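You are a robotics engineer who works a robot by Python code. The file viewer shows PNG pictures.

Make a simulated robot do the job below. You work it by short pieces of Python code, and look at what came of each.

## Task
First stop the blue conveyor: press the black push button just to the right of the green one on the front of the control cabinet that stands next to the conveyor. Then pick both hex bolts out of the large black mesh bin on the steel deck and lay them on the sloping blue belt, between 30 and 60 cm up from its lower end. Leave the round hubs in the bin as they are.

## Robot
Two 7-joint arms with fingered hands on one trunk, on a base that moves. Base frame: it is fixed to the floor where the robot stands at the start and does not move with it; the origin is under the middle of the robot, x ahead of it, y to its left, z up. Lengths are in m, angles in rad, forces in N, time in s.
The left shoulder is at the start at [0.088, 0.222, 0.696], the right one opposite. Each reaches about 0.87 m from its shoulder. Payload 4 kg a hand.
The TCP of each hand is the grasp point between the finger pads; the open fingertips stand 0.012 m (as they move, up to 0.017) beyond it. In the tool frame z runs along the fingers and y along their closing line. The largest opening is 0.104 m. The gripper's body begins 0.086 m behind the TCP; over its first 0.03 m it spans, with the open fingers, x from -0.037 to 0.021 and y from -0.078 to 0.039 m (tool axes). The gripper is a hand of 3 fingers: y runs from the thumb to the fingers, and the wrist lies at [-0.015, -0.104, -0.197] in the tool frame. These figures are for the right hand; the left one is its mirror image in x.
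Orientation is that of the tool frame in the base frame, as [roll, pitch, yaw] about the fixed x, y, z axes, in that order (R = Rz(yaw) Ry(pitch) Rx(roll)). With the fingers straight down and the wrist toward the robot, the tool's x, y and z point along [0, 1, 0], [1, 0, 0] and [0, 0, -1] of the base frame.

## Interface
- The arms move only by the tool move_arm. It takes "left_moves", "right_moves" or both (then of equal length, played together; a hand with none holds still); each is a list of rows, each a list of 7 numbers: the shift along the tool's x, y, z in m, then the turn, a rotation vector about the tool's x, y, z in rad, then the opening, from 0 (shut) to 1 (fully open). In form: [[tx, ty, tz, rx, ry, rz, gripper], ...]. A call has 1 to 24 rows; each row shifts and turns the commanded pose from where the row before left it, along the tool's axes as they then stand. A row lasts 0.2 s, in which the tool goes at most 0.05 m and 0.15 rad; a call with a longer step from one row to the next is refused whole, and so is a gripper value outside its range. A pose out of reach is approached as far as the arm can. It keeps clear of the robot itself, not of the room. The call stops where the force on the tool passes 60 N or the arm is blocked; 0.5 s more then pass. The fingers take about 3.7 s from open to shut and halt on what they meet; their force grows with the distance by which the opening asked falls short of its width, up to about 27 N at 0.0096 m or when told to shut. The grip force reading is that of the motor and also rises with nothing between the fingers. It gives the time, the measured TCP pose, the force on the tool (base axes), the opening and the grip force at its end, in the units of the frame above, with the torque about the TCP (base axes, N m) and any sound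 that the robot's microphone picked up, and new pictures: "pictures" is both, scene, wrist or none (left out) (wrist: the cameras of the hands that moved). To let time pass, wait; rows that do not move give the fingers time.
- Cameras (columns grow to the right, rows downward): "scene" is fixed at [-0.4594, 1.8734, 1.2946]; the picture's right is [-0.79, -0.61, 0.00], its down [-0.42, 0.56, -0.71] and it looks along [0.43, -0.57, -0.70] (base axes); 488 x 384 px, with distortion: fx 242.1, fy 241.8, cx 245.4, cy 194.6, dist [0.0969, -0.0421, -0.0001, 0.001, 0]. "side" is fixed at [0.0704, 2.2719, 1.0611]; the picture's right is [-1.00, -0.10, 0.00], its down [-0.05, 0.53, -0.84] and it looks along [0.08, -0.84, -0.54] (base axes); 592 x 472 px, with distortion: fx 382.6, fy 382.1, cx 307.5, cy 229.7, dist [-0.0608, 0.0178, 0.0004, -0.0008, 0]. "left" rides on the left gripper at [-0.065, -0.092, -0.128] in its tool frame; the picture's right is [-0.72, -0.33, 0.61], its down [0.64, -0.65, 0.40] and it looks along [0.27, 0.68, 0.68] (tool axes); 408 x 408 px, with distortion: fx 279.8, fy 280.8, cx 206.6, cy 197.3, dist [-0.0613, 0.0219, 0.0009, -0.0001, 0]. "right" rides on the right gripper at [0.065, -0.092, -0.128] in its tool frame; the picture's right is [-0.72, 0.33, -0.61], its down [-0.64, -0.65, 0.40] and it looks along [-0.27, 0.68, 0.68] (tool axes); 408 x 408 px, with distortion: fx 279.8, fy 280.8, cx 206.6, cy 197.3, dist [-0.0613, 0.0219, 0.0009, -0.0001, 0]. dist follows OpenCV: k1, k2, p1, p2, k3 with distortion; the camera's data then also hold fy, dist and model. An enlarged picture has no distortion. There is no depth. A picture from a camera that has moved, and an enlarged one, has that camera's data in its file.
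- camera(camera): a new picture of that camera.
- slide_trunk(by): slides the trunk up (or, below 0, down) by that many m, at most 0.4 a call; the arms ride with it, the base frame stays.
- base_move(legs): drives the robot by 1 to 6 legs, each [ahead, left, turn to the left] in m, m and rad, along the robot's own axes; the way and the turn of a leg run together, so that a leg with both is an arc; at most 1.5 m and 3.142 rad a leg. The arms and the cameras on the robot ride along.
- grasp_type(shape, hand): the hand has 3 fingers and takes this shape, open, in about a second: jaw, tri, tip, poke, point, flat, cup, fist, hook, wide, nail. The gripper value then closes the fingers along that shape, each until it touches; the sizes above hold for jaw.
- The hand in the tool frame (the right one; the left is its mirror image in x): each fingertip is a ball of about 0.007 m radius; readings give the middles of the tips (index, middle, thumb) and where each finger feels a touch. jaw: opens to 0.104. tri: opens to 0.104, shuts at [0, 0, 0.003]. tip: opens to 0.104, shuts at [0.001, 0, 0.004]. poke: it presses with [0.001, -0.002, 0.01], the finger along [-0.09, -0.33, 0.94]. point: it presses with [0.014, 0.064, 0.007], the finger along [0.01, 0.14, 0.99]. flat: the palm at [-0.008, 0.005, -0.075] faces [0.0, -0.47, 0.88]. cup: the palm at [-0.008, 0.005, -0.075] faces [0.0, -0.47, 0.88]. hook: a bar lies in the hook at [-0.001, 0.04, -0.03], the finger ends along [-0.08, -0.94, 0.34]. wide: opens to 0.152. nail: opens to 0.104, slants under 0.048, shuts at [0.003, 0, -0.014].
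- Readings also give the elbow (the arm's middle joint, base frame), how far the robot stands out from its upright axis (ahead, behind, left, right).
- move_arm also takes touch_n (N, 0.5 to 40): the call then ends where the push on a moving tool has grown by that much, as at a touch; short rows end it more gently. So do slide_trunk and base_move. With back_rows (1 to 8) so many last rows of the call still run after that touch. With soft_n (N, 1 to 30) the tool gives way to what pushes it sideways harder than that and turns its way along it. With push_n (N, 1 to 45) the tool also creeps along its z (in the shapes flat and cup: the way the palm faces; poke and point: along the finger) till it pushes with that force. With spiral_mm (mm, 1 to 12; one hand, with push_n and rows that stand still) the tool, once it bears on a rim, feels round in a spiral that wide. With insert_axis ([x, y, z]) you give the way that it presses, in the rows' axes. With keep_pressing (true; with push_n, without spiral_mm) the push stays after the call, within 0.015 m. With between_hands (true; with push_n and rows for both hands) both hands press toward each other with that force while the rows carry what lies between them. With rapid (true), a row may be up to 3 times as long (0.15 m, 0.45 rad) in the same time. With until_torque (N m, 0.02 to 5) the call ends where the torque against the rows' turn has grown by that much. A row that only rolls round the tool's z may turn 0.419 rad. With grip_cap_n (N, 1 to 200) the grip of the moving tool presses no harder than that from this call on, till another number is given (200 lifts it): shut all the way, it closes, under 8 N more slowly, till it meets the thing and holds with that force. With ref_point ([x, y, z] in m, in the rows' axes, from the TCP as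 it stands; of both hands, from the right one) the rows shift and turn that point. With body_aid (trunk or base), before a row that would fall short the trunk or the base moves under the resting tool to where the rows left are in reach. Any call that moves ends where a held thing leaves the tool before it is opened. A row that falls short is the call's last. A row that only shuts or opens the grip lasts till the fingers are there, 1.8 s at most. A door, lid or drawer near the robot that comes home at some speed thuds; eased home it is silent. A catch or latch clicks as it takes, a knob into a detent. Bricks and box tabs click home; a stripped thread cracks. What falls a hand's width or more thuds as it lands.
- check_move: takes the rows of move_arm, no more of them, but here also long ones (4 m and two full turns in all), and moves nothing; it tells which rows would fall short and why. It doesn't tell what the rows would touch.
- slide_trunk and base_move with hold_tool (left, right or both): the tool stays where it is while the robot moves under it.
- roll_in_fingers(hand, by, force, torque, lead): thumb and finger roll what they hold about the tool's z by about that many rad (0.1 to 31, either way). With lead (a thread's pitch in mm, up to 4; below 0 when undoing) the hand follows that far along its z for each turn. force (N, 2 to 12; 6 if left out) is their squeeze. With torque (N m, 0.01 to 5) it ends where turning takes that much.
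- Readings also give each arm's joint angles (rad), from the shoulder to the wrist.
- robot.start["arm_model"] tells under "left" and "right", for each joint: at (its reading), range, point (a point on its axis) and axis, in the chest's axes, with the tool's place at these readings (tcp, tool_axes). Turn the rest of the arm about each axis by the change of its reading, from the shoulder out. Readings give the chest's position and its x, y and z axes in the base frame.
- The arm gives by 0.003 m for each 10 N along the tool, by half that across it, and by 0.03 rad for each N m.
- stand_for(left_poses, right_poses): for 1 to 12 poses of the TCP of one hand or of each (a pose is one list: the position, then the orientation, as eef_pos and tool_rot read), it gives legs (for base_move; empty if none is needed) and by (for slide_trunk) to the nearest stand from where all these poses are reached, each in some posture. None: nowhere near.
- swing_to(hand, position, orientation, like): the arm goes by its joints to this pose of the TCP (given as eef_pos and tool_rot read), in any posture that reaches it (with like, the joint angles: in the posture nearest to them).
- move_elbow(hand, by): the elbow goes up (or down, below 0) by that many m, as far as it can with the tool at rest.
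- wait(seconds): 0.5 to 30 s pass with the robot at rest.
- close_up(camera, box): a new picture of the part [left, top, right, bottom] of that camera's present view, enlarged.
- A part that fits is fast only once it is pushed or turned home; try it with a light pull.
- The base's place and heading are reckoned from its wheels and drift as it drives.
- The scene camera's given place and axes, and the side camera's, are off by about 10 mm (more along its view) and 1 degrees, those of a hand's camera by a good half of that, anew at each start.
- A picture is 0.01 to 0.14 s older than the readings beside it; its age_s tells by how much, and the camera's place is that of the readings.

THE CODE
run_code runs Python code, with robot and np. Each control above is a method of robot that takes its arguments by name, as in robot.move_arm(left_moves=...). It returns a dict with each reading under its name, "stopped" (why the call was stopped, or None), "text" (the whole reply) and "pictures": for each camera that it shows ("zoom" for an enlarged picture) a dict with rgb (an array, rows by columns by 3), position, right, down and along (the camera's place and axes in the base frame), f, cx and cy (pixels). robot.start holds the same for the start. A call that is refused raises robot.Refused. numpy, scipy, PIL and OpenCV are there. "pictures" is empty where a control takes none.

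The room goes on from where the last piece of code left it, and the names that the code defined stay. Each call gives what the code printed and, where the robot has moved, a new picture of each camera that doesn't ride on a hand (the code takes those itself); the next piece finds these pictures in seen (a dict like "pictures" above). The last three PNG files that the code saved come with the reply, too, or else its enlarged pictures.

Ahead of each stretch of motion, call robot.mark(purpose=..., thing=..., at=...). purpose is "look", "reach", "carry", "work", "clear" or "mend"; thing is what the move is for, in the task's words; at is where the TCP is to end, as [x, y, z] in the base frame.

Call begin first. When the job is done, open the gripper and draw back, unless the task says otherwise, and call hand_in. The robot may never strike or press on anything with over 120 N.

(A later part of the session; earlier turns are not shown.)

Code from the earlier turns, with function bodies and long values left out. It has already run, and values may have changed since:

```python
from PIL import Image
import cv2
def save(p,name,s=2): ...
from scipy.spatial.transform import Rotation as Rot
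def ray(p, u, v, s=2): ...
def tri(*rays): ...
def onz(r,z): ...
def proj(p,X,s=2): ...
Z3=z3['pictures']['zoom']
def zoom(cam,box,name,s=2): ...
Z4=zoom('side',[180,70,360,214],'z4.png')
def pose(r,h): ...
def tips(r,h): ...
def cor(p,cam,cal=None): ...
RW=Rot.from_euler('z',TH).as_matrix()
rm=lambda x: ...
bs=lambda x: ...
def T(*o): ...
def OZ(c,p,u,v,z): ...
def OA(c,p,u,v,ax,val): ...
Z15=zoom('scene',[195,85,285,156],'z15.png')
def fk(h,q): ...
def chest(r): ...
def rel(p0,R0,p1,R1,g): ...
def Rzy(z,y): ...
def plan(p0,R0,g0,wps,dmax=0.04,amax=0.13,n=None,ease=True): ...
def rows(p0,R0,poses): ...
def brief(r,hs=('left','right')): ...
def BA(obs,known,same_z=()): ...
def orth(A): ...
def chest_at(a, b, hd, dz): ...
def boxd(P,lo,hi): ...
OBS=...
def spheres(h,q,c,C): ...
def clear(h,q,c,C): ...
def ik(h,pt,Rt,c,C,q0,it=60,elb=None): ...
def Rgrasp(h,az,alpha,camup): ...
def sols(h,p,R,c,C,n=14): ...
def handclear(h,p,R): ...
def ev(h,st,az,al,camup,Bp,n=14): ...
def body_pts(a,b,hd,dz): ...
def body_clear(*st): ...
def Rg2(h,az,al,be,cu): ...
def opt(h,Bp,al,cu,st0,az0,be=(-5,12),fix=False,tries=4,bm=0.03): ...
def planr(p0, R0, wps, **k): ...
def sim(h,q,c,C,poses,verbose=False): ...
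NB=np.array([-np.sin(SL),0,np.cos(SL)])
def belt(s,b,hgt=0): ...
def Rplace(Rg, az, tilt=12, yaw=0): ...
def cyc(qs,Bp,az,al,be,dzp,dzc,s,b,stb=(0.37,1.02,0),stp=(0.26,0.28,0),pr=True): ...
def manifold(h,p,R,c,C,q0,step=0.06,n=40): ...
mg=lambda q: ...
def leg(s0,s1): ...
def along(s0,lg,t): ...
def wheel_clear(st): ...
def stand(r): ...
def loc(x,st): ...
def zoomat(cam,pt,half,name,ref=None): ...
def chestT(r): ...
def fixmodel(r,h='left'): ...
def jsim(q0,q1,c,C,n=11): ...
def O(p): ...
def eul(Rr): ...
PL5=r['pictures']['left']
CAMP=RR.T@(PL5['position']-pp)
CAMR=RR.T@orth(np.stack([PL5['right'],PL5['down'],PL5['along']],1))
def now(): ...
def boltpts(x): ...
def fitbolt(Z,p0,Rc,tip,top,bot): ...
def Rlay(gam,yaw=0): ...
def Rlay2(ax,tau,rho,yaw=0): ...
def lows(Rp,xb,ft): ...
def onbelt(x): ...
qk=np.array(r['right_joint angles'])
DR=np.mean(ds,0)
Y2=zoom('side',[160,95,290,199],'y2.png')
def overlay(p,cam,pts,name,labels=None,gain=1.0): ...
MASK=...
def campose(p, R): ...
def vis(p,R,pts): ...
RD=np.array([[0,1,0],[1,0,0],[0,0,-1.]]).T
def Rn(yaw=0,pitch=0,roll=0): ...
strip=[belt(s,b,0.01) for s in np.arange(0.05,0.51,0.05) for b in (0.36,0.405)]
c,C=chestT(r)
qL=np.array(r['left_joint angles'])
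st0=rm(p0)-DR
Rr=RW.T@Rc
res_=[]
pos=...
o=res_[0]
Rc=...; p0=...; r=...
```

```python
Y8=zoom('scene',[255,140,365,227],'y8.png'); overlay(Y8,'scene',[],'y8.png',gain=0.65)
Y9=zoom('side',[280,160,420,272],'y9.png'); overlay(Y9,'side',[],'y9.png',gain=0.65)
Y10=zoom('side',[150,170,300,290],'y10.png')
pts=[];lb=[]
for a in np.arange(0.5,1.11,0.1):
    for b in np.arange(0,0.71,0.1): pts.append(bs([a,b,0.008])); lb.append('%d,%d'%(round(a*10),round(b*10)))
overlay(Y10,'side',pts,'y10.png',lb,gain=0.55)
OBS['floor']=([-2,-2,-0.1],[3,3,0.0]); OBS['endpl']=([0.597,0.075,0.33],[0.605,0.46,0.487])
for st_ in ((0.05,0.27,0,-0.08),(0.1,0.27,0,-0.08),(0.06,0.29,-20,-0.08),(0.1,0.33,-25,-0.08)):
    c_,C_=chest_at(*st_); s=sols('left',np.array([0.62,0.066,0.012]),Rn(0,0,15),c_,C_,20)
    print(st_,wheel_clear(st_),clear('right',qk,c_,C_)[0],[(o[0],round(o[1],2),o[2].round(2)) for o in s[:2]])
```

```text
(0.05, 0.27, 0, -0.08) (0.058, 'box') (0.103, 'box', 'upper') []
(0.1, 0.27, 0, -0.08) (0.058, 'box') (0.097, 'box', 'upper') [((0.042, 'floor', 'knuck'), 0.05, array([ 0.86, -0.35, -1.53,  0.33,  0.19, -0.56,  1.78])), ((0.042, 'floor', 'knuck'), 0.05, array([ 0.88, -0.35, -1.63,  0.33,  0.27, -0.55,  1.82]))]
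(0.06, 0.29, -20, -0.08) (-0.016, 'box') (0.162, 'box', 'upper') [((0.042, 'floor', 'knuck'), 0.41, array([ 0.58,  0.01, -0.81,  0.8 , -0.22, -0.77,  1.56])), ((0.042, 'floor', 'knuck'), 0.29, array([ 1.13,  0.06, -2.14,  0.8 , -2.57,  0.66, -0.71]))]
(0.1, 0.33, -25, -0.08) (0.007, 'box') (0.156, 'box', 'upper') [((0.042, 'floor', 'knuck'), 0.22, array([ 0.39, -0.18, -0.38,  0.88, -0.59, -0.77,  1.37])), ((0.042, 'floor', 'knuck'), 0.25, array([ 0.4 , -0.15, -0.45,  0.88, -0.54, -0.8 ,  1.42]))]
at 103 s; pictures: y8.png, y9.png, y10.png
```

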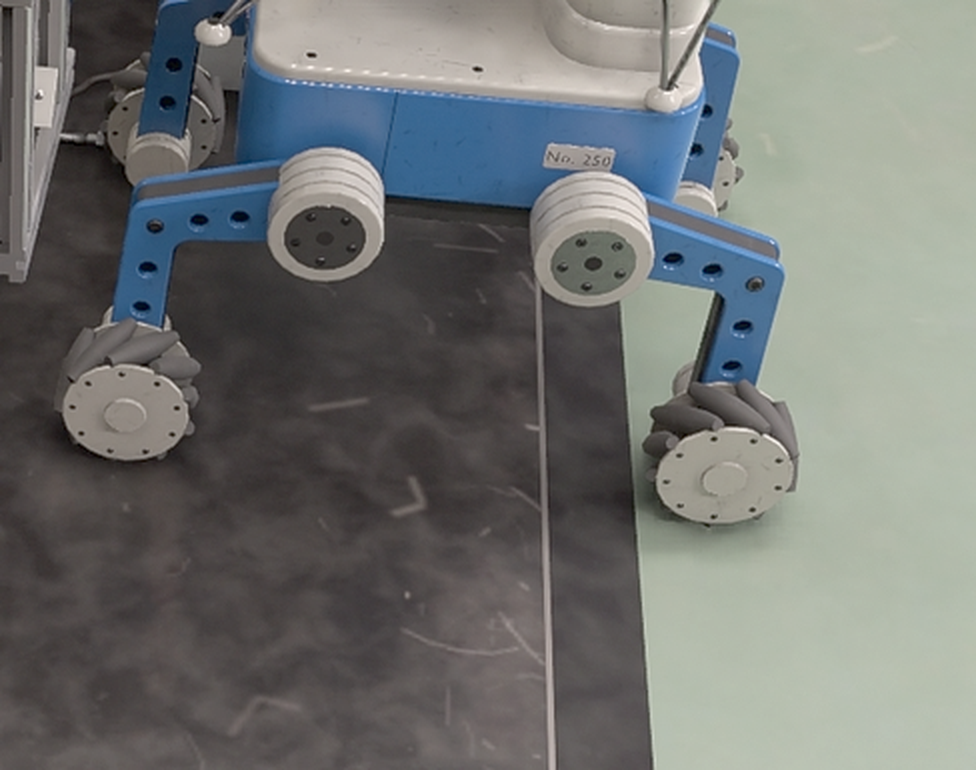

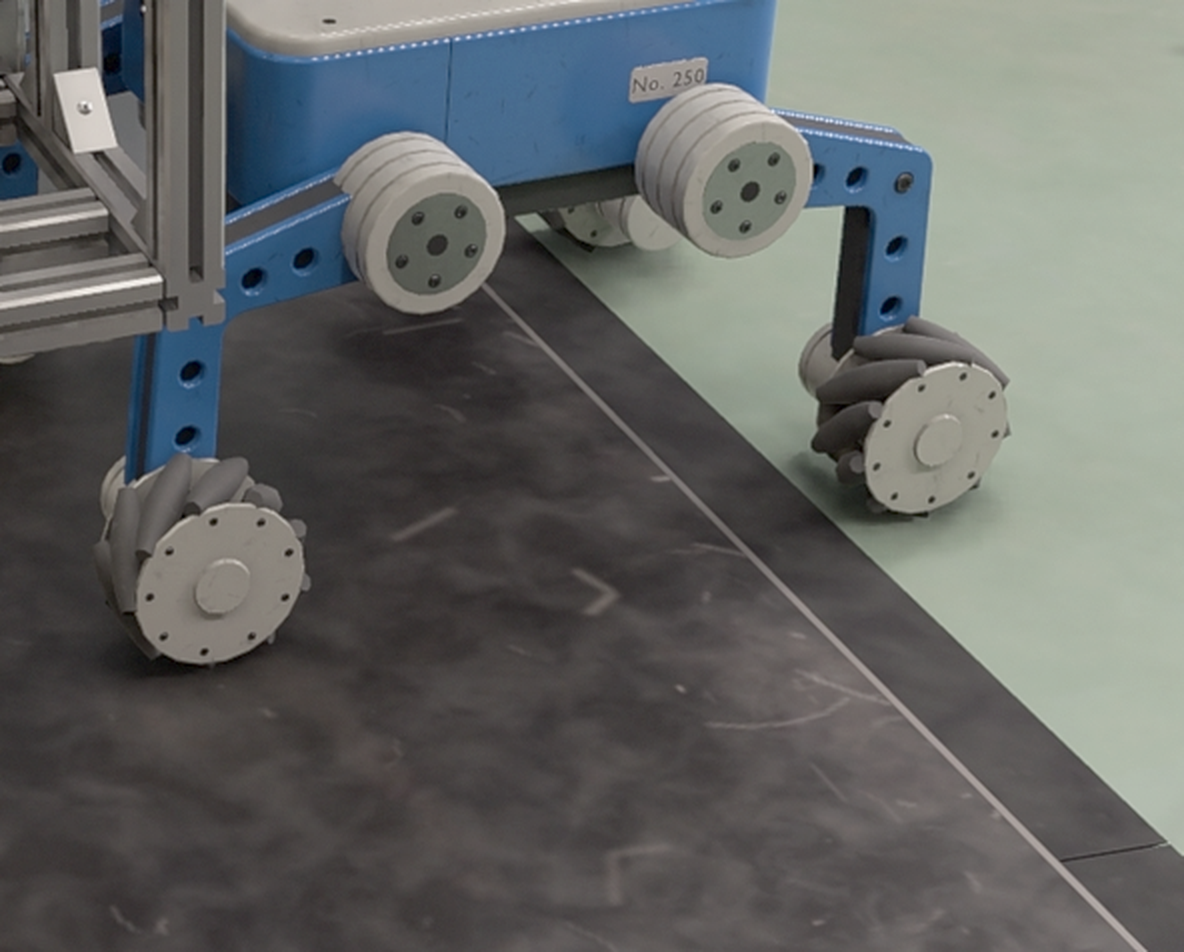

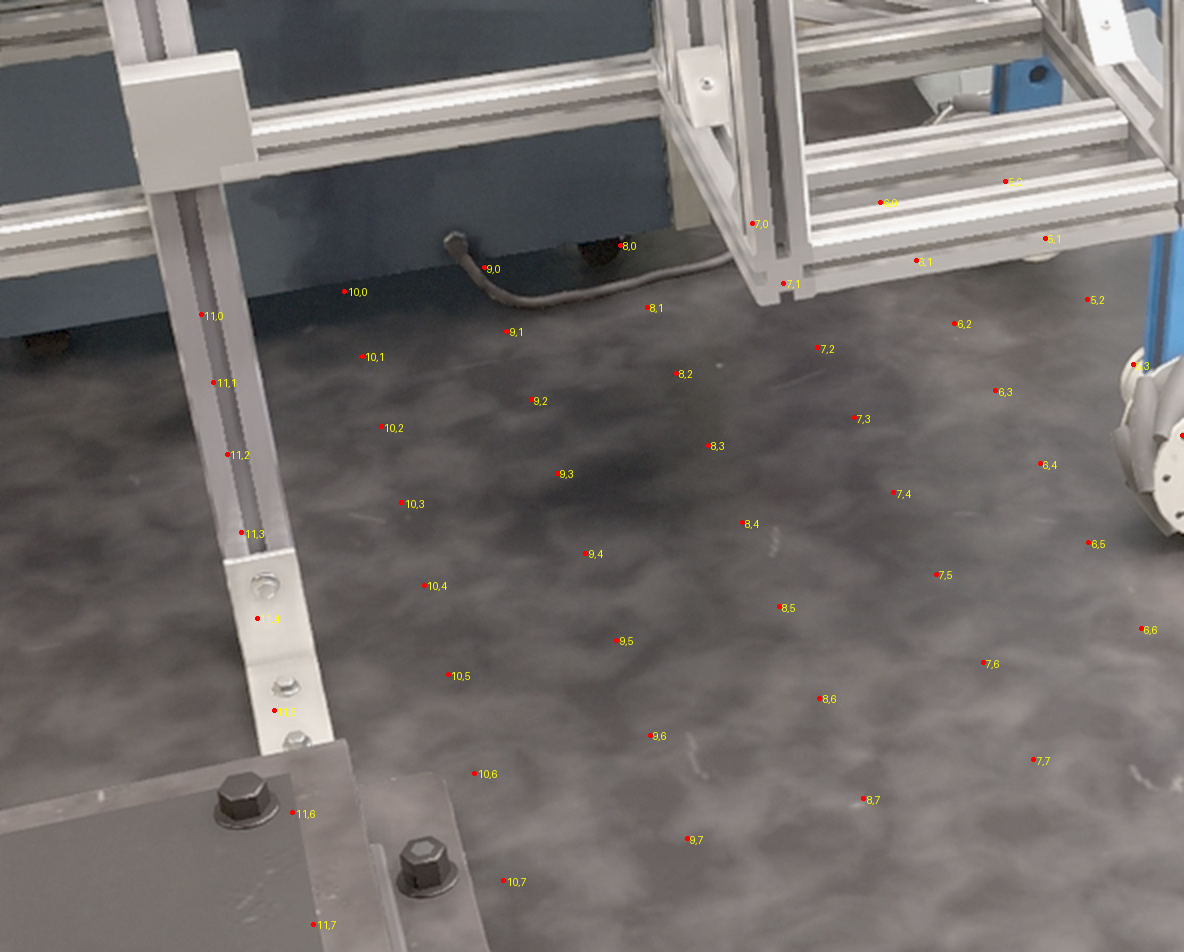

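```python
robot.mark(purpose='mend',thing='hex bolts that rolled down the belt',at=[float(v) for v in O([0.74,0.30,0.72])])
r=robot.base_move(legs=[[-0.2,0,0]]); brief(r); print(stand(r),r.get('heard'))
p0,Rc,Pn=now(); save(Pn,'l.png'); PLb=Pn
PRb=robot.camera(camera='right')['pictures']['right']; save(PRb,'r.png')
Y6b=zoom('scene',[245,135,305,182],'y6.png')
```

```text
t 105.0 stopped None base [-0.0773, 0.2878, 0.477] trunk [-0.238, 0.702]
left room [0.7198 0.2833 0.7198] F [0.3, -0.4, -0.5] w 0.0663 0.0 elbow [0.4541 0.5006 0.7461] q [1.239, 0.216, -0.672, 1.4, 0.236, -1.85, 1.136]
right room [0.5356 0.0259 0.9396] F [0.6, -0.5, 0.8] w 0.0001 0.0 elbow [ 0.2405 -0.2265  0.9201] q [1.119, 1.66, -0.276, 2.196, 1.438, -1.464, 0.911]
(np.float64(0.059237304461166436), np.float64(0.29205320022245107), np.float64(0.8300868277402677)) None
at 105 s; pictures: scene, side, l.png, r.png, y6.png
```

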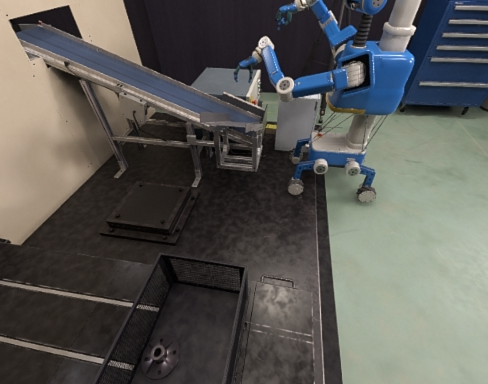

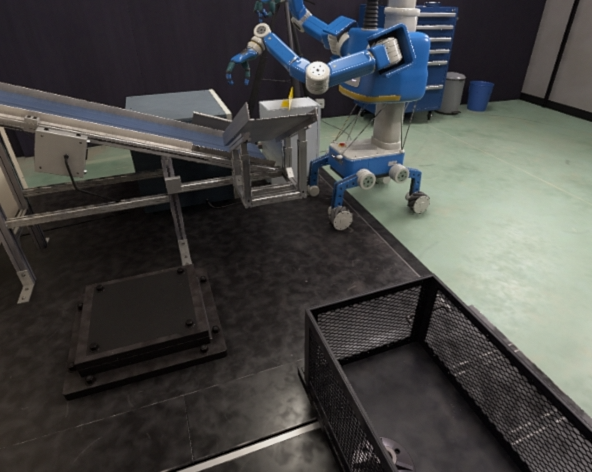

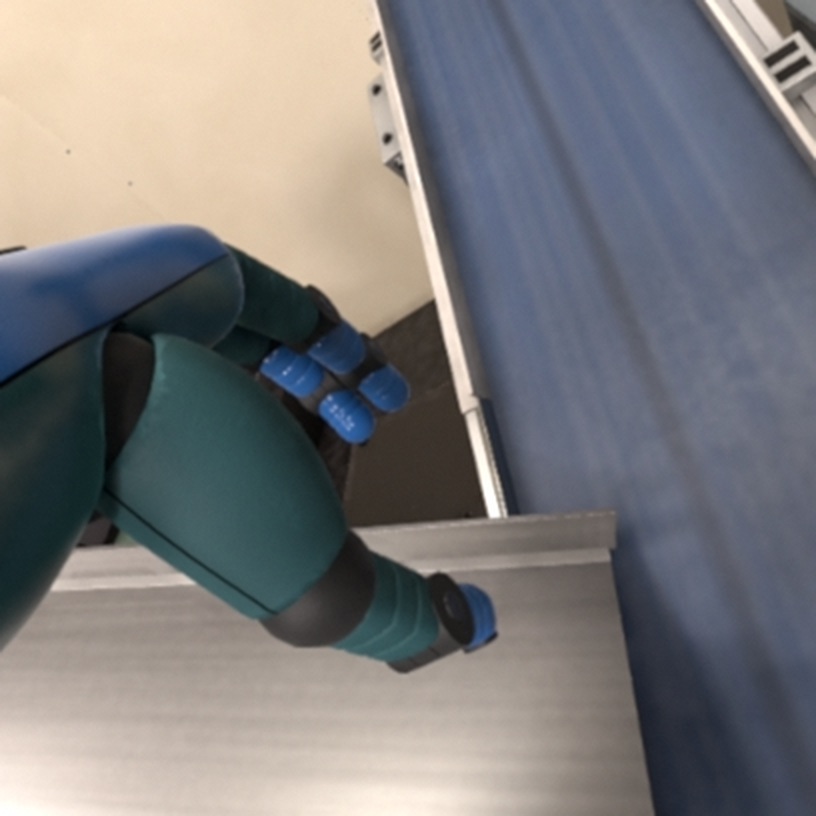

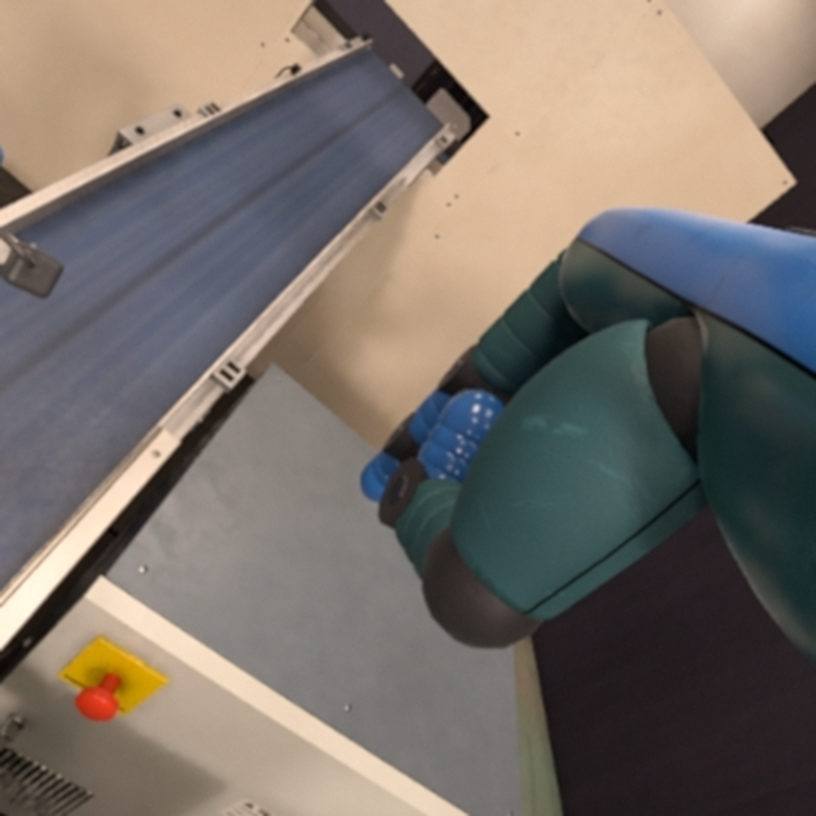

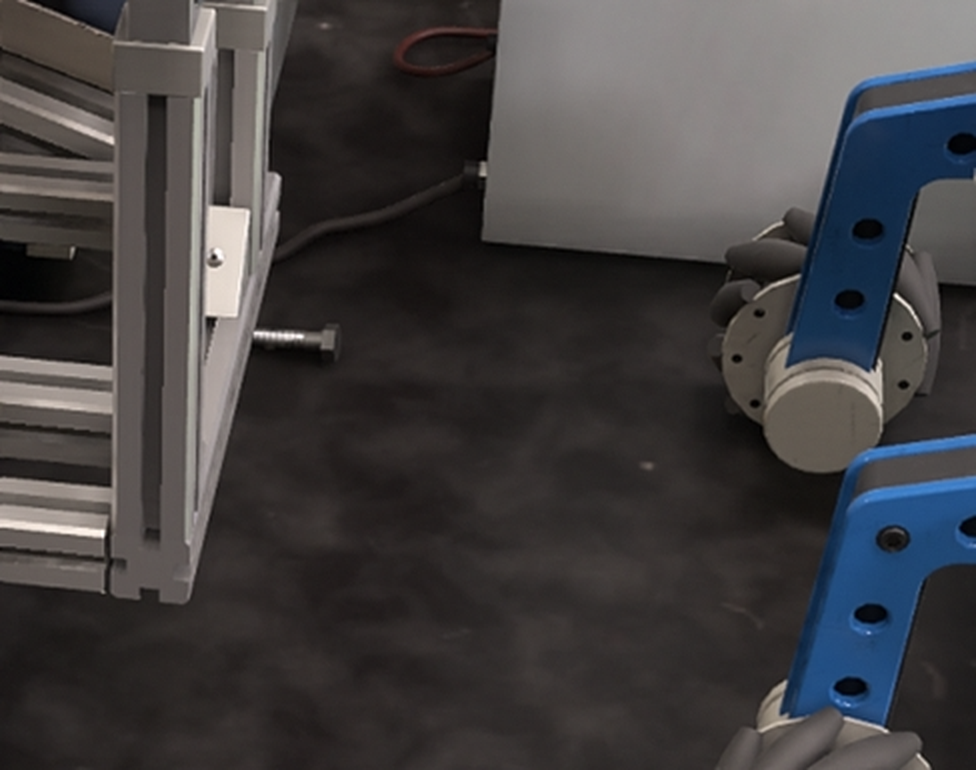

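```python
def diff(a,b,name):
    A=cv2.GaussianBlur(np.asarray(a['rgb']).astype(np.float32).mean(2),(0,0),1.0); B=cv2.GaussianBlur(np.asarray(b['rgb']).astype(np.float32).mean(2),(0,0),1.0)
    L=np.log((B+8)/(A+8)); L-=np.median(L); im=Image.fromarray(np.clip(128+L*500,0,255).astype(np.uint8)); im.resize((im.width*2,im.height*2),Image.BILINEAR).save(name)
N15=robot.close_up(camera='scene',box=[195,85,285,156])['pictures']['zoom']; diff(Z15,N15,'d1.png')
N4=robot.close_up(camera='side',box=[180,70,360,214])['pictures']['zoom']; diff(Z4,N4,'d2.png')
N3=robot.close_up(camera='scene',box=[170,60,330,186])['pictures']['zoom']; diff(Z3,N3,'d3.png')
print('lip far',OA('side',Y2,592,470,0,0.833),'near wall low',OA('side',Y2,1056,444,0,0.613),OA('side',Y2,1050,402,0,0.613))
```

```text
lip far [0.833  0.3271 0.4582] near wall low [0.613  0.4009 0.4693] [0.613  0.3933 0.4885]
at 105 s; pictures: d1.png, d2.png, d3.png
```

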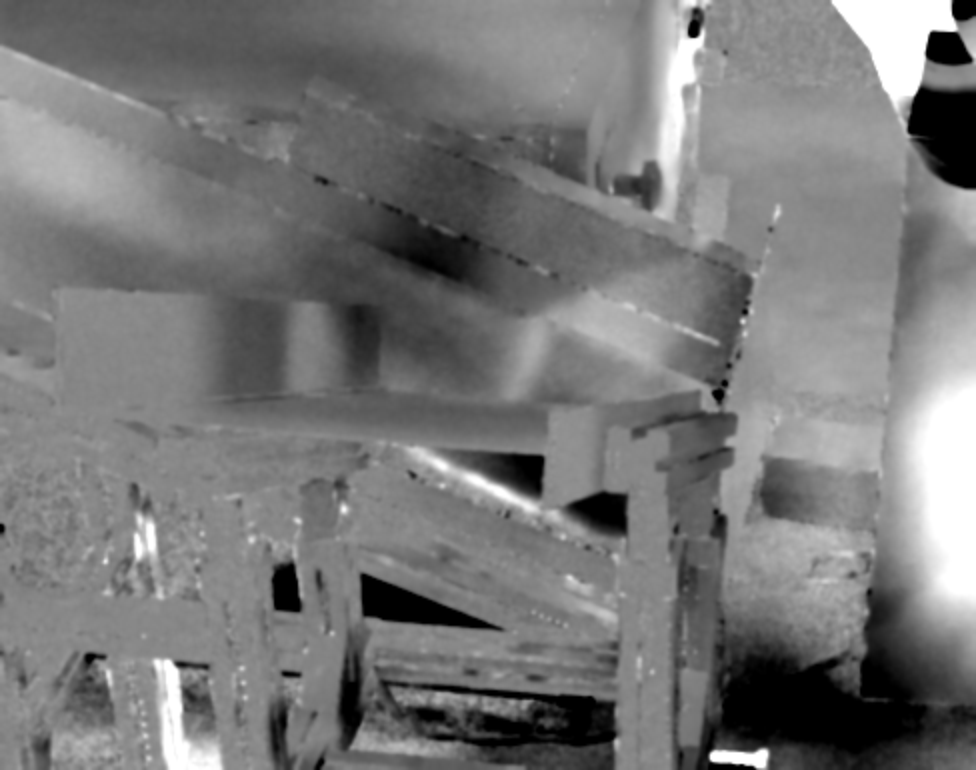

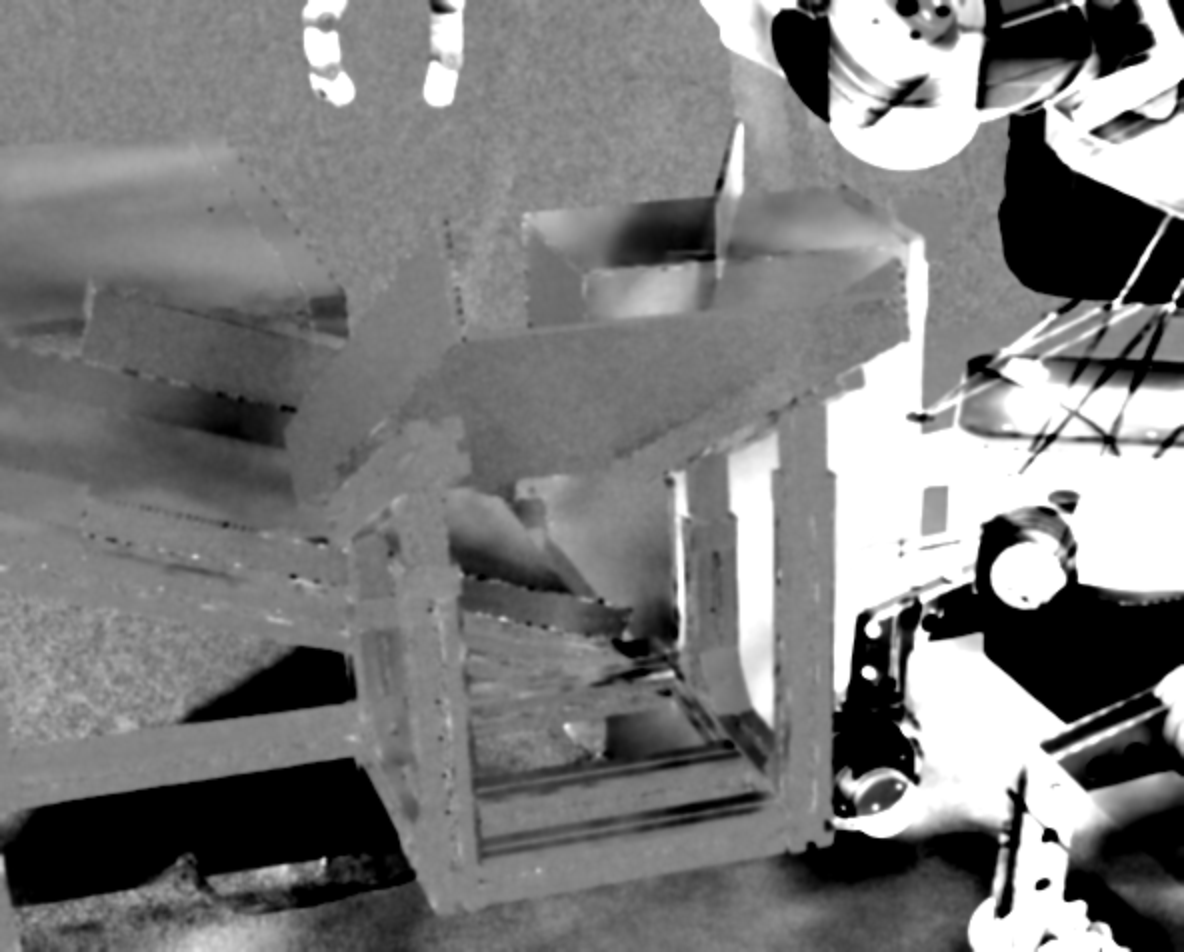

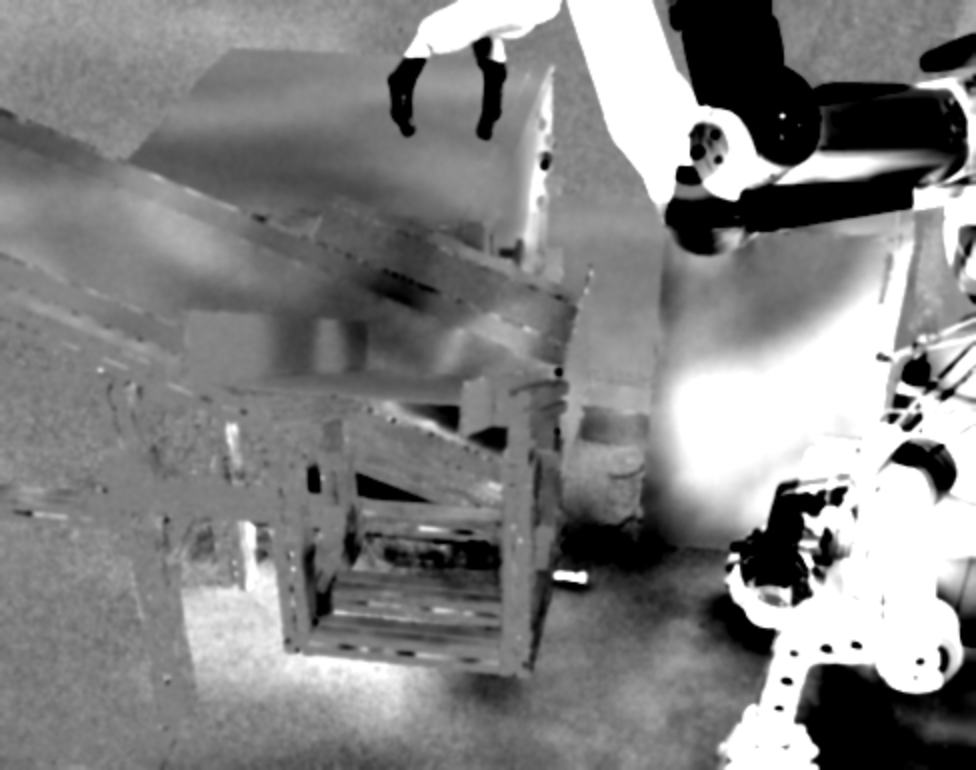

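```python
print('head',OZ('scene',Y6b,331,343,0.009),'shank',OZ('scene',Y6b,254,337,0.006))
def selfclear(h,q,st):
    c_,C_=chest_at(0,0,0,st[3]); S,nm,_=spheres(h,q,c_,C_); dz=st[3]
    B={'body':([-.17,-.125,.19],[.17,.125,.35]),'legL':([.06,.125,.07],[.28,.2,.29]),'legR':([.06,-.2,.07],[.28,-.125,.29]),'whL':([.175,.11,0],[.32,.245,.14]),'whR':([.175,-.245,0],[.32,-.11,.14]),'strut':([.1,-.09,.33],[.225,.09,.37]),'torso':([-.24,-.18,.42+dz],[.16,.18,.6+dz])}
    best=(9,)
    for k,(lo,hi) in B.items():
        d=(boxd(S[:,:3],lo,hi)-S[:,3])[1:]; i=d.argmin()
        if d[i]<best[0]: best=(round(float(d[i]),3),k,nm[i+1])
    return best
del OBS['floor']
FB=np.array([0.617,0.066,0.012])
def evalfloor(h,st_,R_):
    c_,C_=chest_at(*st_); s=sols(h,FB,R_,c_,C_,25)
    s=sorted(s,key=lambda o:-min(o[0][0],selfclear(h,o[2],st_)[0]+0.02,o[1]*0.25))
    print(h,st_,wheel_clear(st_),[(o[0],selfclear(h,o[2],st_),round(o[1],2),o[2].round(2).tolist()) for o in s[:2]])
for st_ in ((0.13,0.27,0,-0.08),(0.16,0.28,0,-0.08),(0.11,0.31,-12,-0.08),(0.1,0.36,-25,-0.08)): evalfloor('left',st_,Rn(0,0,-20)); evalfloor('left',st_,Rn(0,0,20))
for st_ in ((0.077,0.31,0,-0.03),(0.077,0.42,0,-0.05),(0.077,0.5,0,-0.05)): evalfloor('right',st_,Rn(0,0,15))
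print(Rn(0,0,20)@[0.015,-0.104,-0.197])
```

```text
head [0.5946 0.0656 0.009 ] shank [0.6378 0.0627 0.006 ]
left (0.13, 0.27, 0, -0.08) (0.058, 'box') []
left (0.13, 0.27, 0, -0.08) (0.058, 'box') [((0.05, 'cab', 'knuck'), (0.019, 'whR', 'wrist'), 0.09, [1.17, -0.32, -2.41, 0.71, -2.58, 0.57, -0.54]), ((0.05, 'cab', 'knuck'), (0.02, 'whR', 'wrist'), 0.06, [1.19, -0.34, -2.48, 0.71, -2.54, 0.55, -0.49])]
left (0.16, 0.28, 0, -0.08) (0.068, 'box') []
left (0.16, 0.28, 0, -0.08) (0.068, 'box') [((0.05, 'cab', 'knuck'), (-0.001, 'whR', 'wrist'), 0.06, [1.2, -0.34, -2.43, 0.8, -2.6, 0.64, -0.47]), ((0.05, 'cab', 'knuck'), (-0.007, 'whR', 'wrist'), 0.24, [0.87, -0.17, -1.77, 0.81, 0.11, -0.76, 2.16])]
left (0.11, 0.31, -12, -0.08) (0.037, 'box') []
left (0.11, 0.31, -12, -0.08) (0.037, 'box') [((0.05, 'cab', 'knuck'), (0.02, 'legL', 'elbow'), 0.35, [0.89, -0.05, -1.67, 0.74, 0.16, -0.73, 2.18]), ((0.05, 'cab', 'knuck'), (0.036, 'torso', 'upper'), 0.04, [1.0, -0.08, -1.92, 0.74, -2.82, 0.7, -0.79])]
left (0.1, 0.36, -25, -0.08) (0.037, 'box') []
left (0.1, 0.36, -25, -0.08) (0.037, 'box') [((0.046, 'bar0', 'elbow'), (0.023, 'legL', 'elbow'), 0.48, [0.88, 0.08, -1.61, 0.78, 0.18, -0.8, 2.26]), ((0.05, 'cab', 'knuck'), (0.057, 'torso', 'upper'), 0.09, [1.22, -0.1, -2.48, 0.77, -2.41, 0.62, -0.34])]
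right (0.077, 0.31, 0, -0.03) (0.098, 'box') [((0.011, 'box', 'elbow'), (-0.028, 'legR', 'fore'), 0.48, [0.16, 0.08, -0.14, 1.1, -0.38, -0.65, 0.35]), ((0.036, 'box', 'elbow'), (-0.041, 'legR', 'fore'), 0.39, [0.15, -0.02, 0.02, 1.09, -0.42, -0.61, 0.2])]
right (0.077, 0.42, 0, -0.05) (0.208, 'box') [((0.04, 'box', 'elbow'), (0.045, 'legR', 'elbow'), 0.75, [0.14, 0.35, -0.2, 1.15, -0.04, -0.62, 0.25]), ((0.04, 'box', 'elbow'), (0.046, 'legR', 'elbow'), 0.75, [0.14, 0.35, -0.2, 1.15, -0.04, -0.62, 0.26])]
right (0.077, 0.5, 0, -0.05) (0.288, 'box') [((0.048, 'cab', 'knuck'), (0.084, 'torso', 'upper'), 0.87, [0.17, 0.47, -0.17, 1.01, 0.21, -0.51, 0.07]), ((0.048, 'cab', 'knuck'), (0.092, 'torso', 'upper'), 0.92, [0.18, 0.52, -0.26, 1.02, 0.21, -0.5, 0.18])]
[-0.104   0.0815  0.18  ]
at 105 s; pictures: none, as the robot has not moved
```

```python
STF=(0.075,0.50,0); qL=np.array(r['left_joint angles']); qR=np.array(r['right_joint angles'])
c,C=chest_at(*STF,0.138); c2,_=chest_at(*STF,-0.05)
print('after slide',clear('left',qL,c,C)[0],clear('right',qR,c,C)[0])
def fkw(h,q,c,C): p,R,_,_=fk(h,q); return c+C@p,C@R
pR,RR_=fkw('right',qR,c,C); pL,RL_=fkw('left',qL,c,C)
RF=Rn(-3,0,12)
wpsR=[(np.array([0.49,0.22,0.56]),Rn(0,3,0)),(np.array([0.485,0.19,0.34]),RF)]
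q=qR
for p,R in planr(pR,RR_,wpsR):
    q,e=ik('right',p,R,c,C,q); print(p.round(3),q.round(2),clear('right',q,c,C)[0],selfclear('right',q,(0,0,0,0.138)),round(e,4))
print([clear('right',q,*chest_at(*STF,dz))[0] for dz in (0.1,0.05,0,-0.05)],selfclear('right',q,(0,0,0,-0.05)))
p1,R1=fkw('right',q,c2,C)
for p,R in planr(p1,R1,[(FB+[0,0,0.05],RF),(FB,RF)]):
    q,e=ik('right',p,R,c2,C,q); print(p.round(3),q.round(2),clear('right',q,c2,C)[0],selfclear('right',q,(0,0,0,-0.05)),round(e,4))
for pk_,pit in (([0.53,0.76,0.98],30),([0.55,0.70,0.97],25)):
    ql,w,el,e=sim('left',qL,c,C,planr(pL,RL_,[(np.array(pk_),Rn(5,pit,0))])); print(ql.round(2),w,el,e,clear('left',ql,c2,C)[0],clear('left',ql,*chest_at(0.26,0.36,0,0.1))[0])
```

```text
after slide (0.068, 'bar3', 'elbow') (0.29, 'sign', 'elbow')
[0.555 0.231 0.906] [ 1.04  1.71 -0.25  2.24  1.45 -1.4   0.94] (0.299, 'sign', 'elbow') (0.241, 'torso', 'upper') 0.0
[0.544 0.23  0.867] [ 0.85  1.86 -0.19  2.33  1.48 -1.24  0.99] (0.333, 'sign', 'elbow') (0.247, 'torso', 'upper') 0.0
[0.534 0.23  0.828] [ 0.7   2.06 -0.21  2.41  1.49 -1.    1.06] (0.332, 'sidepl', 'knuck') (0.239, 'torso', 'cam') 0.0001
[0.524 0.229 0.789] [ 0.69  2.11 -0.32  2.48  1.41 -0.9   1.14] (0.297, 'sidepl', 'knuck') (0.21, 'torso', 'cam') 0.0
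[0.515 0.228 0.751] [ 0.28  2.55 -0.2   2.48  1.39 -0.42  1.32] (0.263, 'sidepl', 'knuck') (0.192, 'torso', 'cam') 0.0557
[0.507 0.227 0.712] [ 0.06  2.55 -0.17  2.48  1.03 -0.22  1.72] (0.224, 'sidepl', 'knuck') (0.175, 'torso', 'cam') 0.0203
[0.501 0.225 0.673] [-0.08  2.55 -0.11  2.48  0.85 -0.37  1.79] (0.189, 'sidepl', 'knuck') (0.163, 'torso', 'cam') 0.0447
[0.496 0.223 0.634] [-0.28  2.55 -0.05  2.48  0.44 -0.42  2.19] (0.159, 'sidepl', 'knuck') (0.154, 'torso', 'cam') 0.0204
[0.492 0.222 0.595] [-1.07  2.02  0.77  2.49  0.66 -0.83  1.54] (0.145, 'sidepl', 'knuck') (0.12, 'torso', 'wrist') 0.0
[0.49  0.22  0.556] [-1.08  2.16  0.63  2.45  0.48 -0.78  1.74] (0.125, 'sidepl', 'knuck') (0.124, 'torso', 'wrist') 0.0
[0.488 0.217 0.517] [-1.1   2.37  0.5   2.4   0.27 -0.79  2.05] (0.094, 'endpl', 'knuck') (0.127, 'torso', 'wrist') 0.0
[0.487 0.212 0.478] [-1.1   2.55  0.37  2.35  0.13 -0.79  2.3 ] (0.076, 'endpl', 'knuck') (0.136, 'torso', 'cam') 0.0136
[0.486 0.207 0.438] [-1.1   2.55  0.32  2.33  0.09 -0.74  2.31] (0.073, 'endpl', 'knuck') (0.138, 'torso', 'cam') 0.0471
[0.485 0.2   0.399] [-1.1   2.55  0.28  2.3   0.07 -0.7   2.31] (0.073, 'endpl', 'knuck') (0.142, 'torso', 'cam') 0.0814
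[0.485 0.193 0.36 ] [-1.1   2.55  0.24  2.28  0.06 -0.67  2.31] (0.074, 'endpl', 'knuck') (0.145, 'torso', 'cam') 0.1164
[0.485 0.19  0.34 ] [-1.1   2.55  0.23  2.27  0.06 -0.65  2.31] (0.071, 'sign', 'flange') (0.147, 'torso', 'cam') 0.1343
[(0.07, 'endpl', 'knuck'), (0.068, 'sign', 'wrist'), (0.057, 'sign', 'fore'), (0.047, 'sign', 'fore')] (0.113, 'legR', 'cam')
[0.483 0.142 0.263] [-1.1   2.55  0.22  2.21  0.06 -0.59  2.3 ] (0.035, 'sign', 'fore') (0.123, 'legR', 'cam') 0.0109
[0.516 0.123 0.24 ] [-1.1   2.55  0.22  2.11  0.05 -0.49  2.31] (0.015, 'sign', 'fore') (0.145, 'legR', 'cam') 0.0373
[0.545 0.107 0.214] [-1.1   2.55  0.21  2.03  0.03 -0.43  2.32] (0.001, 'sign', 'fore') (0.164, 'legR', 'cam') 0.0678
[0.569 0.093 0.187] [-1.1   2.55  0.2   1.99  0.   -0.39  2.34] (-0.008, 'sign', 'fore') (0.178, 'legR', 'cam') 0.1003
[0.589 0.082 0.159] [-1.1   2.55  0.19  1.96 -0.02 -0.37  2.37] (-0.014, 'sign', 'fore') (0.187, 'legR', 'cam') 0.1336
[0.604 0.073 0.129] [-1.1   2.55  0.18  1.95 -0.05 -0.37  2.39] (-0.018, 'sign', 'fore') (0.191, 'legR', 'cam') 0.1668
[0.613 0.068 0.098] [-1.1   2.55  0.16  2.03 -0.07 -0.53  2.41] (-0.005, 'sign', 'fore') (0.17, 'legR', 'cam') 0.202
[0.617 0.066 0.066] [-1.1   2.55  0.14  2.04 -0.08 -0.53  2.42] (-0.006, 'sign', 'fore') (0.17, 'legR', 'cam') 0.2335
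[0.617 0.066 0.031] [-1.1   2.55  0.13  2.04 -0.1  -0.53  2.43] (-0.007, 'sign', 'fore') (0.168, 'legR', 'cam') 0.266
[0.617 0.066 0.012] [-1.1   2.55  0.12  2.05 -0.11 -0.53  2.43] (-0.006, 'sign', 'fore') (0.166, 'legR', 'cam') 0.2835
[ 1.2   1.36 -0.03  2.29  1.2  -1.88  0.98] (0.066, 'bar3', 'elbow') [0.3234 0.9984 0.8853] 1.8035486745450135e-05 (0.135, 'chN13', 'knuck') (0.053, 'chN14', 'elbow')
[ 1.45  1.21 -0.34  2.23  1.16 -1.96  1.11] (0.066, 'bar3', 'elbow') [0.372  0.9574 0.9129] 2.2165535088609542e-05 (0.14, 'chN12', 'knuck') (0.063, 'chN14', 'elbow')
at 105 s; pictures: none, as the robot has not moved
```

```python
qf,e=ik('right',FB,RF,c2,C,[0.17,0.47,-0.17,1.01,0.21,-0.51,0.07]); print(qf,e)
def jchk(h,q0,q1,c,C,dz,n=13,pr=True):
    w=(9,)
    for t in np.linspace(0,1,n):
        q=q0+(q1-q0)*t; p,R=fkw(h,q,c,C); cl=clear(h,q,c,C)[0]
        tp=p+np.array([[0,0.06,0.004],[0,-0.06,0.004],[0,0.065,-0.04]])@R.T; ct=min((round(float(boxd(tp,*v).min())-0.01,3),k,'tips') for k,v in OBS.items())
        w=min(w,cl,ct)
        if pr: print(p.round(3),cl,ct,selfclear(h,q,(0,0,0,dz)))
    return w
for low in ([0.485,0.19,0.34],[0.46,0.2,0.46]):
    low=np.array(low)
    qlow,w,el,e=sim('right',qf,c2,C,planr(FB,RF,[(FB+[0,0,0.05],RF),(low-[0,0,0.188],RF)])); print(low,qlow.round(2),w,e,selfclear('right',qlow,(0,0,0,-0.05)))
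    jchk('right',qR,qlow,c,C,0.138)
```

```text
[ 0.1864  0.4671 -0.1488  0.9965  0.2516 -0.5201  0.0895] 1.4771792563586684e-06
[0.485 0.19  0.34 ] [-0.3   0.42 -0.17  2.06 -0.03 -1.09  0.31] (0.042, 'sidepl', 'flange') 2.2814820608238976e-05 (0.02, 'legR', 'cam')
[0.561 0.231 0.925] (0.29, 'sign', 'elbow') (0.366, 'sidepl', 'tips') (0.238, 'torso', 'upper')
[0.592 0.231 0.885] (0.252, 'sign', 'elbow') (0.323, 'sidepl', 'tips') (0.227, 'torso', 'upper')
[0.617 0.231 0.84 ] (0.212, 'sign', 'elbow') (0.279, 'sidepl', 'tips') (0.215, 'torso', 'upper')
[0.636 0.231 0.792] (0.172, 'sign', 'elbow') (0.234, 'sidepl', 'tips') (0.203, 'torso', 'upper')
[0.649 0.229 0.74 ] (0.136, 'sign', 'elbow') (0.189, 'sidepl', 'tips') (0.191, 'torso', 'upper')
[0.654 0.227 0.687] (0.109, 'sign', 'elbow') (0.148, 'sidepl', 'tips') (0.181, 'torso', 'upper')
[0.653 0.223 0.633] (0.097, 'sign', 'elbow') (0.115, 'sidepl', 'tips') (0.172, 'torso', 'upper')
[0.643 0.219 0.579] (0.08, 'sign', 'fore') (0.067, 'endpl', 'tips') (0.162, 'torso', 'upper')
[0.626 0.213 0.525] (0.072, 'sign', 'fore') (0.028, 'endpl', 'tips') (0.149, 'torso', 'upper')
[0.602 0.207 0.474] (0.025, 'endpl', 'knuck') (0.044, 'endpl', 'tips') (0.134, 'torso', 'upper')
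[0.57  0.201 0.425] (-0.024, 'endpl', 'knuck') (0.015, 'endpl', 'tips') (0.117, 'torso', 'upper')
[0.531 0.195 0.38 ] (0.012, 'endpl', 'knuck') (-0.006, 'endpl', 'tips') (0.097, 'torso', 'upper')
[0.485 0.19  0.34 ] (0.053, 'endpl', 'knuck') (0.037, 'endpl', 'tips') (0.075, 'torso', 'fore')
[0.46 0.2  0.46] [-0.29  0.55 -0.12  2.43  0.09 -1.46  0.36] (0.014, 'sidepl', 'palm') 2.7788883275146474e-05 (0.075, 'torso', 'fore')
[0.561 0.231 0.925] (0.29, 'sign', 'elbow') (0.366, 'sidepl', 'tips') (0.238, 'torso', 'upper')
[0.581 0.232 0.88 ] (0.255, 'sign', 'elbow') (0.322, 'sidepl', 'tips') (0.228, 'torso', 'upper')
[0.595 0.234 0.834] (0.218, 'sign', 'elbow') (0.279, 'sidepl', 'tips') (0.218, 'torso', 'upper')
[0.604 0.236 0.788] (0.182, 'sign', 'elbow') (0.239, 'sidepl', 'tips') (0.207, 'torso', 'upper')
[0.607 0.237 0.742] (0.149, 'sign', 'elbow') (0.202, 'sidepl', 'tips') (0.196, 'torso', 'upper')
[0.604 0.238 0.698] (0.122, 'sign', 'elbow') (0.172, 'sidepl', 'tips') (0.187, 'torso', 'upper')
[0.597 0.239 0.656] (0.109, 'sign', 'elbow') (0.149, 'sidepl', 'tips') (0.179, 'torso', 'upper')
[0.585 0.237 0.616] (0.096, 'box', 'elbow') (0.126, 'endpl', 'tips') (0.167, 'torso', 'fore')
[0.568 0.234 0.579] (0.076, 'box', 'elbow') (0.088, 'endpl', 'tips') (0.151, 'torso', 'fore')
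[0.548 0.229 0.544] (0.072, 'box', 'elbow') (0.049, 'endpl', 'tips') (0.133, 'torso', 'fore')
[0.523 0.221 0.513] (0.072, 'endpl', 'knuck') (0.02, 'endpl', 'tips') (0.113, 'torso', 'fore')
[0.494 0.212 0.485] (0.067, 'endpl', 'knuck') (0.033, 'endpl', 'tips') (0.094, 'torso', 'fore')
[0.46 0.2  0.46] (0.083, 'endpl', 'knuck') (0.063, 'endpl', 'tips') (0.075, 'torso', 'fore')
at 105 s; pictures: none, as the robot has not moved
```

```python
STF=(0.015,0.49,0); DZF=-0.085
c,C=chest_at(*STF,0.138); c2,_=chest_at(*STF,DZF); dT=0.138-DZF
qf,e=ik('right',FB,RF,c2,C,[0.3,0.35,-0.17,0.7,0.21,-0.51,0.07]); print(qf,e,clear('right',qf,c2,C)[0],selfclear('right',qf,(0,0,0,DZF)))
for low in ([0.44,0.17,0.42],[0.46,0.16,0.40]):
    low=np.array(low)
    qlow,w,el,e=sim('right',qf,c2,C,planr(FB,RF,[(FB+[0,0,0.04],RF),(np.array([0.55,0.11,0.09]),RF),(low-[0,0,dT],RF)])); print(low,qlow.round(2),w,e,selfclear('right',qlow,(0,0,0,DZF)))
    jchk('right',qR,qlow,c,C,0.138)
    print([clear('right',qlow,*chest_at(*STF,dz))[0] for dz in (0.1,0.05,0,-0.05,DZF)])
pL,RL_=fkw('left',qL,c,C)
print('left unparked',clear('left',qL,c2,C)[0])
for pk_,pit in (([0.49,0.72,0.97],28),([0.52,0.68,0.97],25)):
    ql,w,el,e=sim('left',qL,c,C,planr(pL,RL_,[(np.array(pk_),Rn(10,pit,0))])); print(ql.round(2),w,el,e,jchk('left',ql,ql,c2,C,0,1,False),clear('left',ql,*chest_at(0.26,0.36,0,0.12))[0])
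```

```text
[ 0.3424  0.4489 -0.1316  0.904   0.2607 -0.5897  0.0537] 2.561994070968814e-05 (0.046, 'cab', 'knuck') (0.068, 'legR', 'elbow')
[0.44 0.17 0.42] [-0.23  0.48 -0.09  2.22  0.1  -1.33  0.27] (0.046, 'cab', 'knuck') 5.71390481804395e-05 (0.042, 'legR', 'cam')
[0.501 0.221 0.925] (0.319, 'sign', 'elbow') (0.359, 'sign', 'tips') (0.238, 'torso', 'upper')
[0.525 0.222 0.886] (0.282, 'sign', 'elbow') (0.328, 'sign', 'tips') (0.228, 'torso', 'upper')
[0.545 0.223 0.844] (0.245, 'sign', 'elbow') (0.296, 'sign', 'tips') (0.217, 'torso', 'upper')
[0.559 0.224 0.801] (0.21, 'sign', 'elbow') (0.256, 'sidepl', 'tips') (0.205, 'torso', 'upper')
[0.568 0.224 0.756] (0.18, 'sign', 'elbow') (0.217, 'sidepl', 'tips') (0.194, 'torso', 'upper')
[0.572 0.223 0.711] (0.157, 'box', 'elbow') (0.182, 'sidepl', 'tips') (0.184, 'torso', 'upper')
[0.57  0.22  0.666] (0.121, 'box', 'elbow') (0.153, 'sidepl', 'tips') (0.175, 'torso', 'upper')
[0.563 0.216 0.621] (0.091, 'box', 'elbow') (0.127, 'sidepl', 'tips') (0.166, 'torso', 'upper')
[0.55  0.21  0.577] (0.076, 'box', 'elbow') (0.086, 'endpl', 'tips') (0.155, 'torso', 'upper')
[0.532 0.202 0.535] (0.084, 'box', 'elbow') (0.042, 'endpl', 'tips') (0.142, 'torso', 'upper')
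[0.507 0.193 0.494] (0.067, 'endpl', 'knuck') (0.021, 'endpl', 'tips') (0.127, 'torso', 'upper')
[0.477 0.182 0.455] (0.07, 'endpl', 'knuck') (0.048, 'endpl', 'tips') (0.109, 'torso', 'upper')
[0.44 0.17 0.42] (0.098, 'endpl', 'knuck') (0.082, 'endpl', 'tips') (0.09, 'torso', 'upper')
[(0.098, 'endpl', 'knuck'), (0.098, 'endpl', 'knuck'), (0.098, 'endpl', 'knuck'), (0.104, 'endpl', 'knuck'), (0.119, 'endpl', 'knuck')]
[0.46 0.16 0.4 ] [-0.19  0.48 -0.09  2.12  0.1  -1.26  0.26] (0.046, 'cab', 'knuck') 6.396795673031505e-05 (0.06, 'legR', 'cam')
[0.501 0.221 0.925] (0.319, 'sign', 'elbow') (0.359, 'sign', 'tips') (0.238, 'torso', 'upper')
[0.527 0.221 0.889] (0.283, 'sign', 'elbow') (0.33, 'sign', 'tips') (0.228, 'torso', 'upper')
[0.549 0.222 0.85 ] (0.246, 'sign', 'elbow') (0.3, 'sidepl', 'tips') (0.217, 'torso', 'upper')
[0.567 0.221 0.808] (0.211, 'sign', 'elbow') (0.258, 'sidepl', 'tips') (0.205, 'torso', 'upper')
[0.579 0.22  0.764] (0.18, 'sign', 'elbow') (0.217, 'sidepl', 'tips') (0.194, 'torso', 'upper')
[0.586 0.217 0.718] (0.157, 'sign', 'elbow') (0.177, 'sidepl', 'tips') (0.183, 'torso', 'upper')
[0.587 0.212 0.671] (0.124, 'box', 'elbow') (0.143, 'sidepl', 'tips') (0.174, 'torso', 'upper')
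[0.582 0.206 0.624] (0.094, 'box', 'elbow') (0.12, 'sidepl', 'tips') (0.165, 'torso', 'upper')
[0.571 0.199 0.576] (0.077, 'box', 'elbow') (0.089, 'endpl', 'tips') (0.154, 'torso', 'upper')
[0.553 0.19  0.53 ] (0.075, 'sidepl', 'knuck') (0.038, 'endpl', 'tips') (0.141, 'torso', 'upper')
[0.529 0.181 0.484] (0.046, 'endpl', 'knuck') (-0.002, 'endpl', 'tips') (0.126, 'torso', 'upper')
[0.498 0.17  0.441] (0.046, 'endpl', 'knuck') (0.026, 'endpl', 'tips') (0.109, 'torso', 'upper')
[0.46 0.16 0.4 ] (0.078, 'endpl', 'knuck') (0.062, 'endpl', 'tips') (0.09, 'torso', 'upper')
[(0.078, 'endpl', 'knuck'), (0.078, 'endpl', 'knuck'), (0.079, 'endpl', 'knuck'), (0.094, 'endpl', 'knuck'), (0.114, 'endpl', 'knuck')]
left unparked (-0.037, 'chN4', 'knuck')
[ 1.41  1.31 -0.33  2.27  1.13 -1.94  1.13] (0.122, 'bar3', 'fore') [0.2875 0.9668 0.9128] 2.0156157157013418e-05 (0.092, 'chN11', 'tips') (0.081, 'chN14', 'elbow')
[ 1.54  1.16 -0.49  2.15  1.06 -1.97  1.16] (0.122, 'bar3', 'fore') [0.3268 0.9296 0.9245] 1.803258519965216e-05 (0.087, 'chN11', 'tips') (0.094, 'chN14', 'elbow')
at 105 s; pictures: none, as the robot has not moved
```

```python
robot.mark(purpose='mend',thing='hex bolt that fell to the floor',at=[float(v) for v in O(FB)])
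st=stand(r); r=robot.base_move(legs=[leg(st,(STF[0]+DR[0],STF[1]+DR[1],0.5))]); brief(r); print(stand(r))
p0,Rc=pose(r,'left'); ps=plan(p0,Rc,0.65,[(O([0.50,0.71,0.97]),RW@Rn(10,28,0),0.65)])
rw=rows(p0,Rc,ps); ck=robot.check_move(left_moves=rw)['text']; print(ck[:120])
if 'every row is in reach' in ck and r['stopped'] is None:
    r=robot.move_arm(left_moves=rw); brief(r)
pr,Rr=pose(r,'right')
Zg=zoomat('scene',pr,30,'zg.png'); Zf=zoomat('side',pr,45,'zf.png')
print(proj(cor(Zf,'side'),tips(r,'right')),proj(cor(Zg,'scene'),tips(r,'right')))
PRc=robot.camera(camera='right')['pictures']['right']; save(PRc,'r.png')
```

```text
t 107.0 stopped None base [-0.2065, 0.4159, 0.479] trunk [-0.238, 0.702]
left room [0.658  0.4568 0.7209] F [-0.7, 0.2, -0.1] w 0.0663 0.0 elbow [0.3909 0.6768 0.7456] q [1.239, 0.218, -0.674, 1.401, 0.234, -1.852, 1.136]
right room [0.4724 0.2006 0.94  ] F [-0.3, 1.4, -0.4] w 0.0001 0.1 elbow [ 0.1748 -0.0505  0.92  ] q [1.115, 1.662, -0.274, 2.197, 1.438, -1.463, 0.913]
(np.float64(0.0007697248015512886), np.float64(0.46434304939745774), np.float64(0.9446783867664325))
every row is in reach
left fingertips at the last pose, as now bent (base frame): [[0.156, 0.853, 0.986], [0.146, 0.867,
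t 110.1 stopped None base [-0.2064, 0.4157, 0.479] trunk [-0.238, 0.702]
left room [0.4834 0.6926 0.9694] F [-0.5, 0.7, -0.2] w 0.0663 0.0 elbow [0.2292 0.9515 0.9543] q [1.599, 1.457, -0.7, 2.231, 1.189, -1.679, 1.215]
right room [0.4716 0.2016 0.9399] F [0.6, -0.5, -0.4] w 0.0001 0.0 elbow [ 0.1756 -0.0535  0.9206] q [1.117, 1.658, -0.278, 2.197, 1.436, -1.464, 0.913]
[[599.1965 326.4866]
 [640.5774 165.0965]
 [648.514  188.2035]] [[489.6404 406.809 ]
 [563.843  243.1646]
 [553.0743 273.0239]]
at 110 s; pictures: scene, side, zg.png, zf.png, r.png
```

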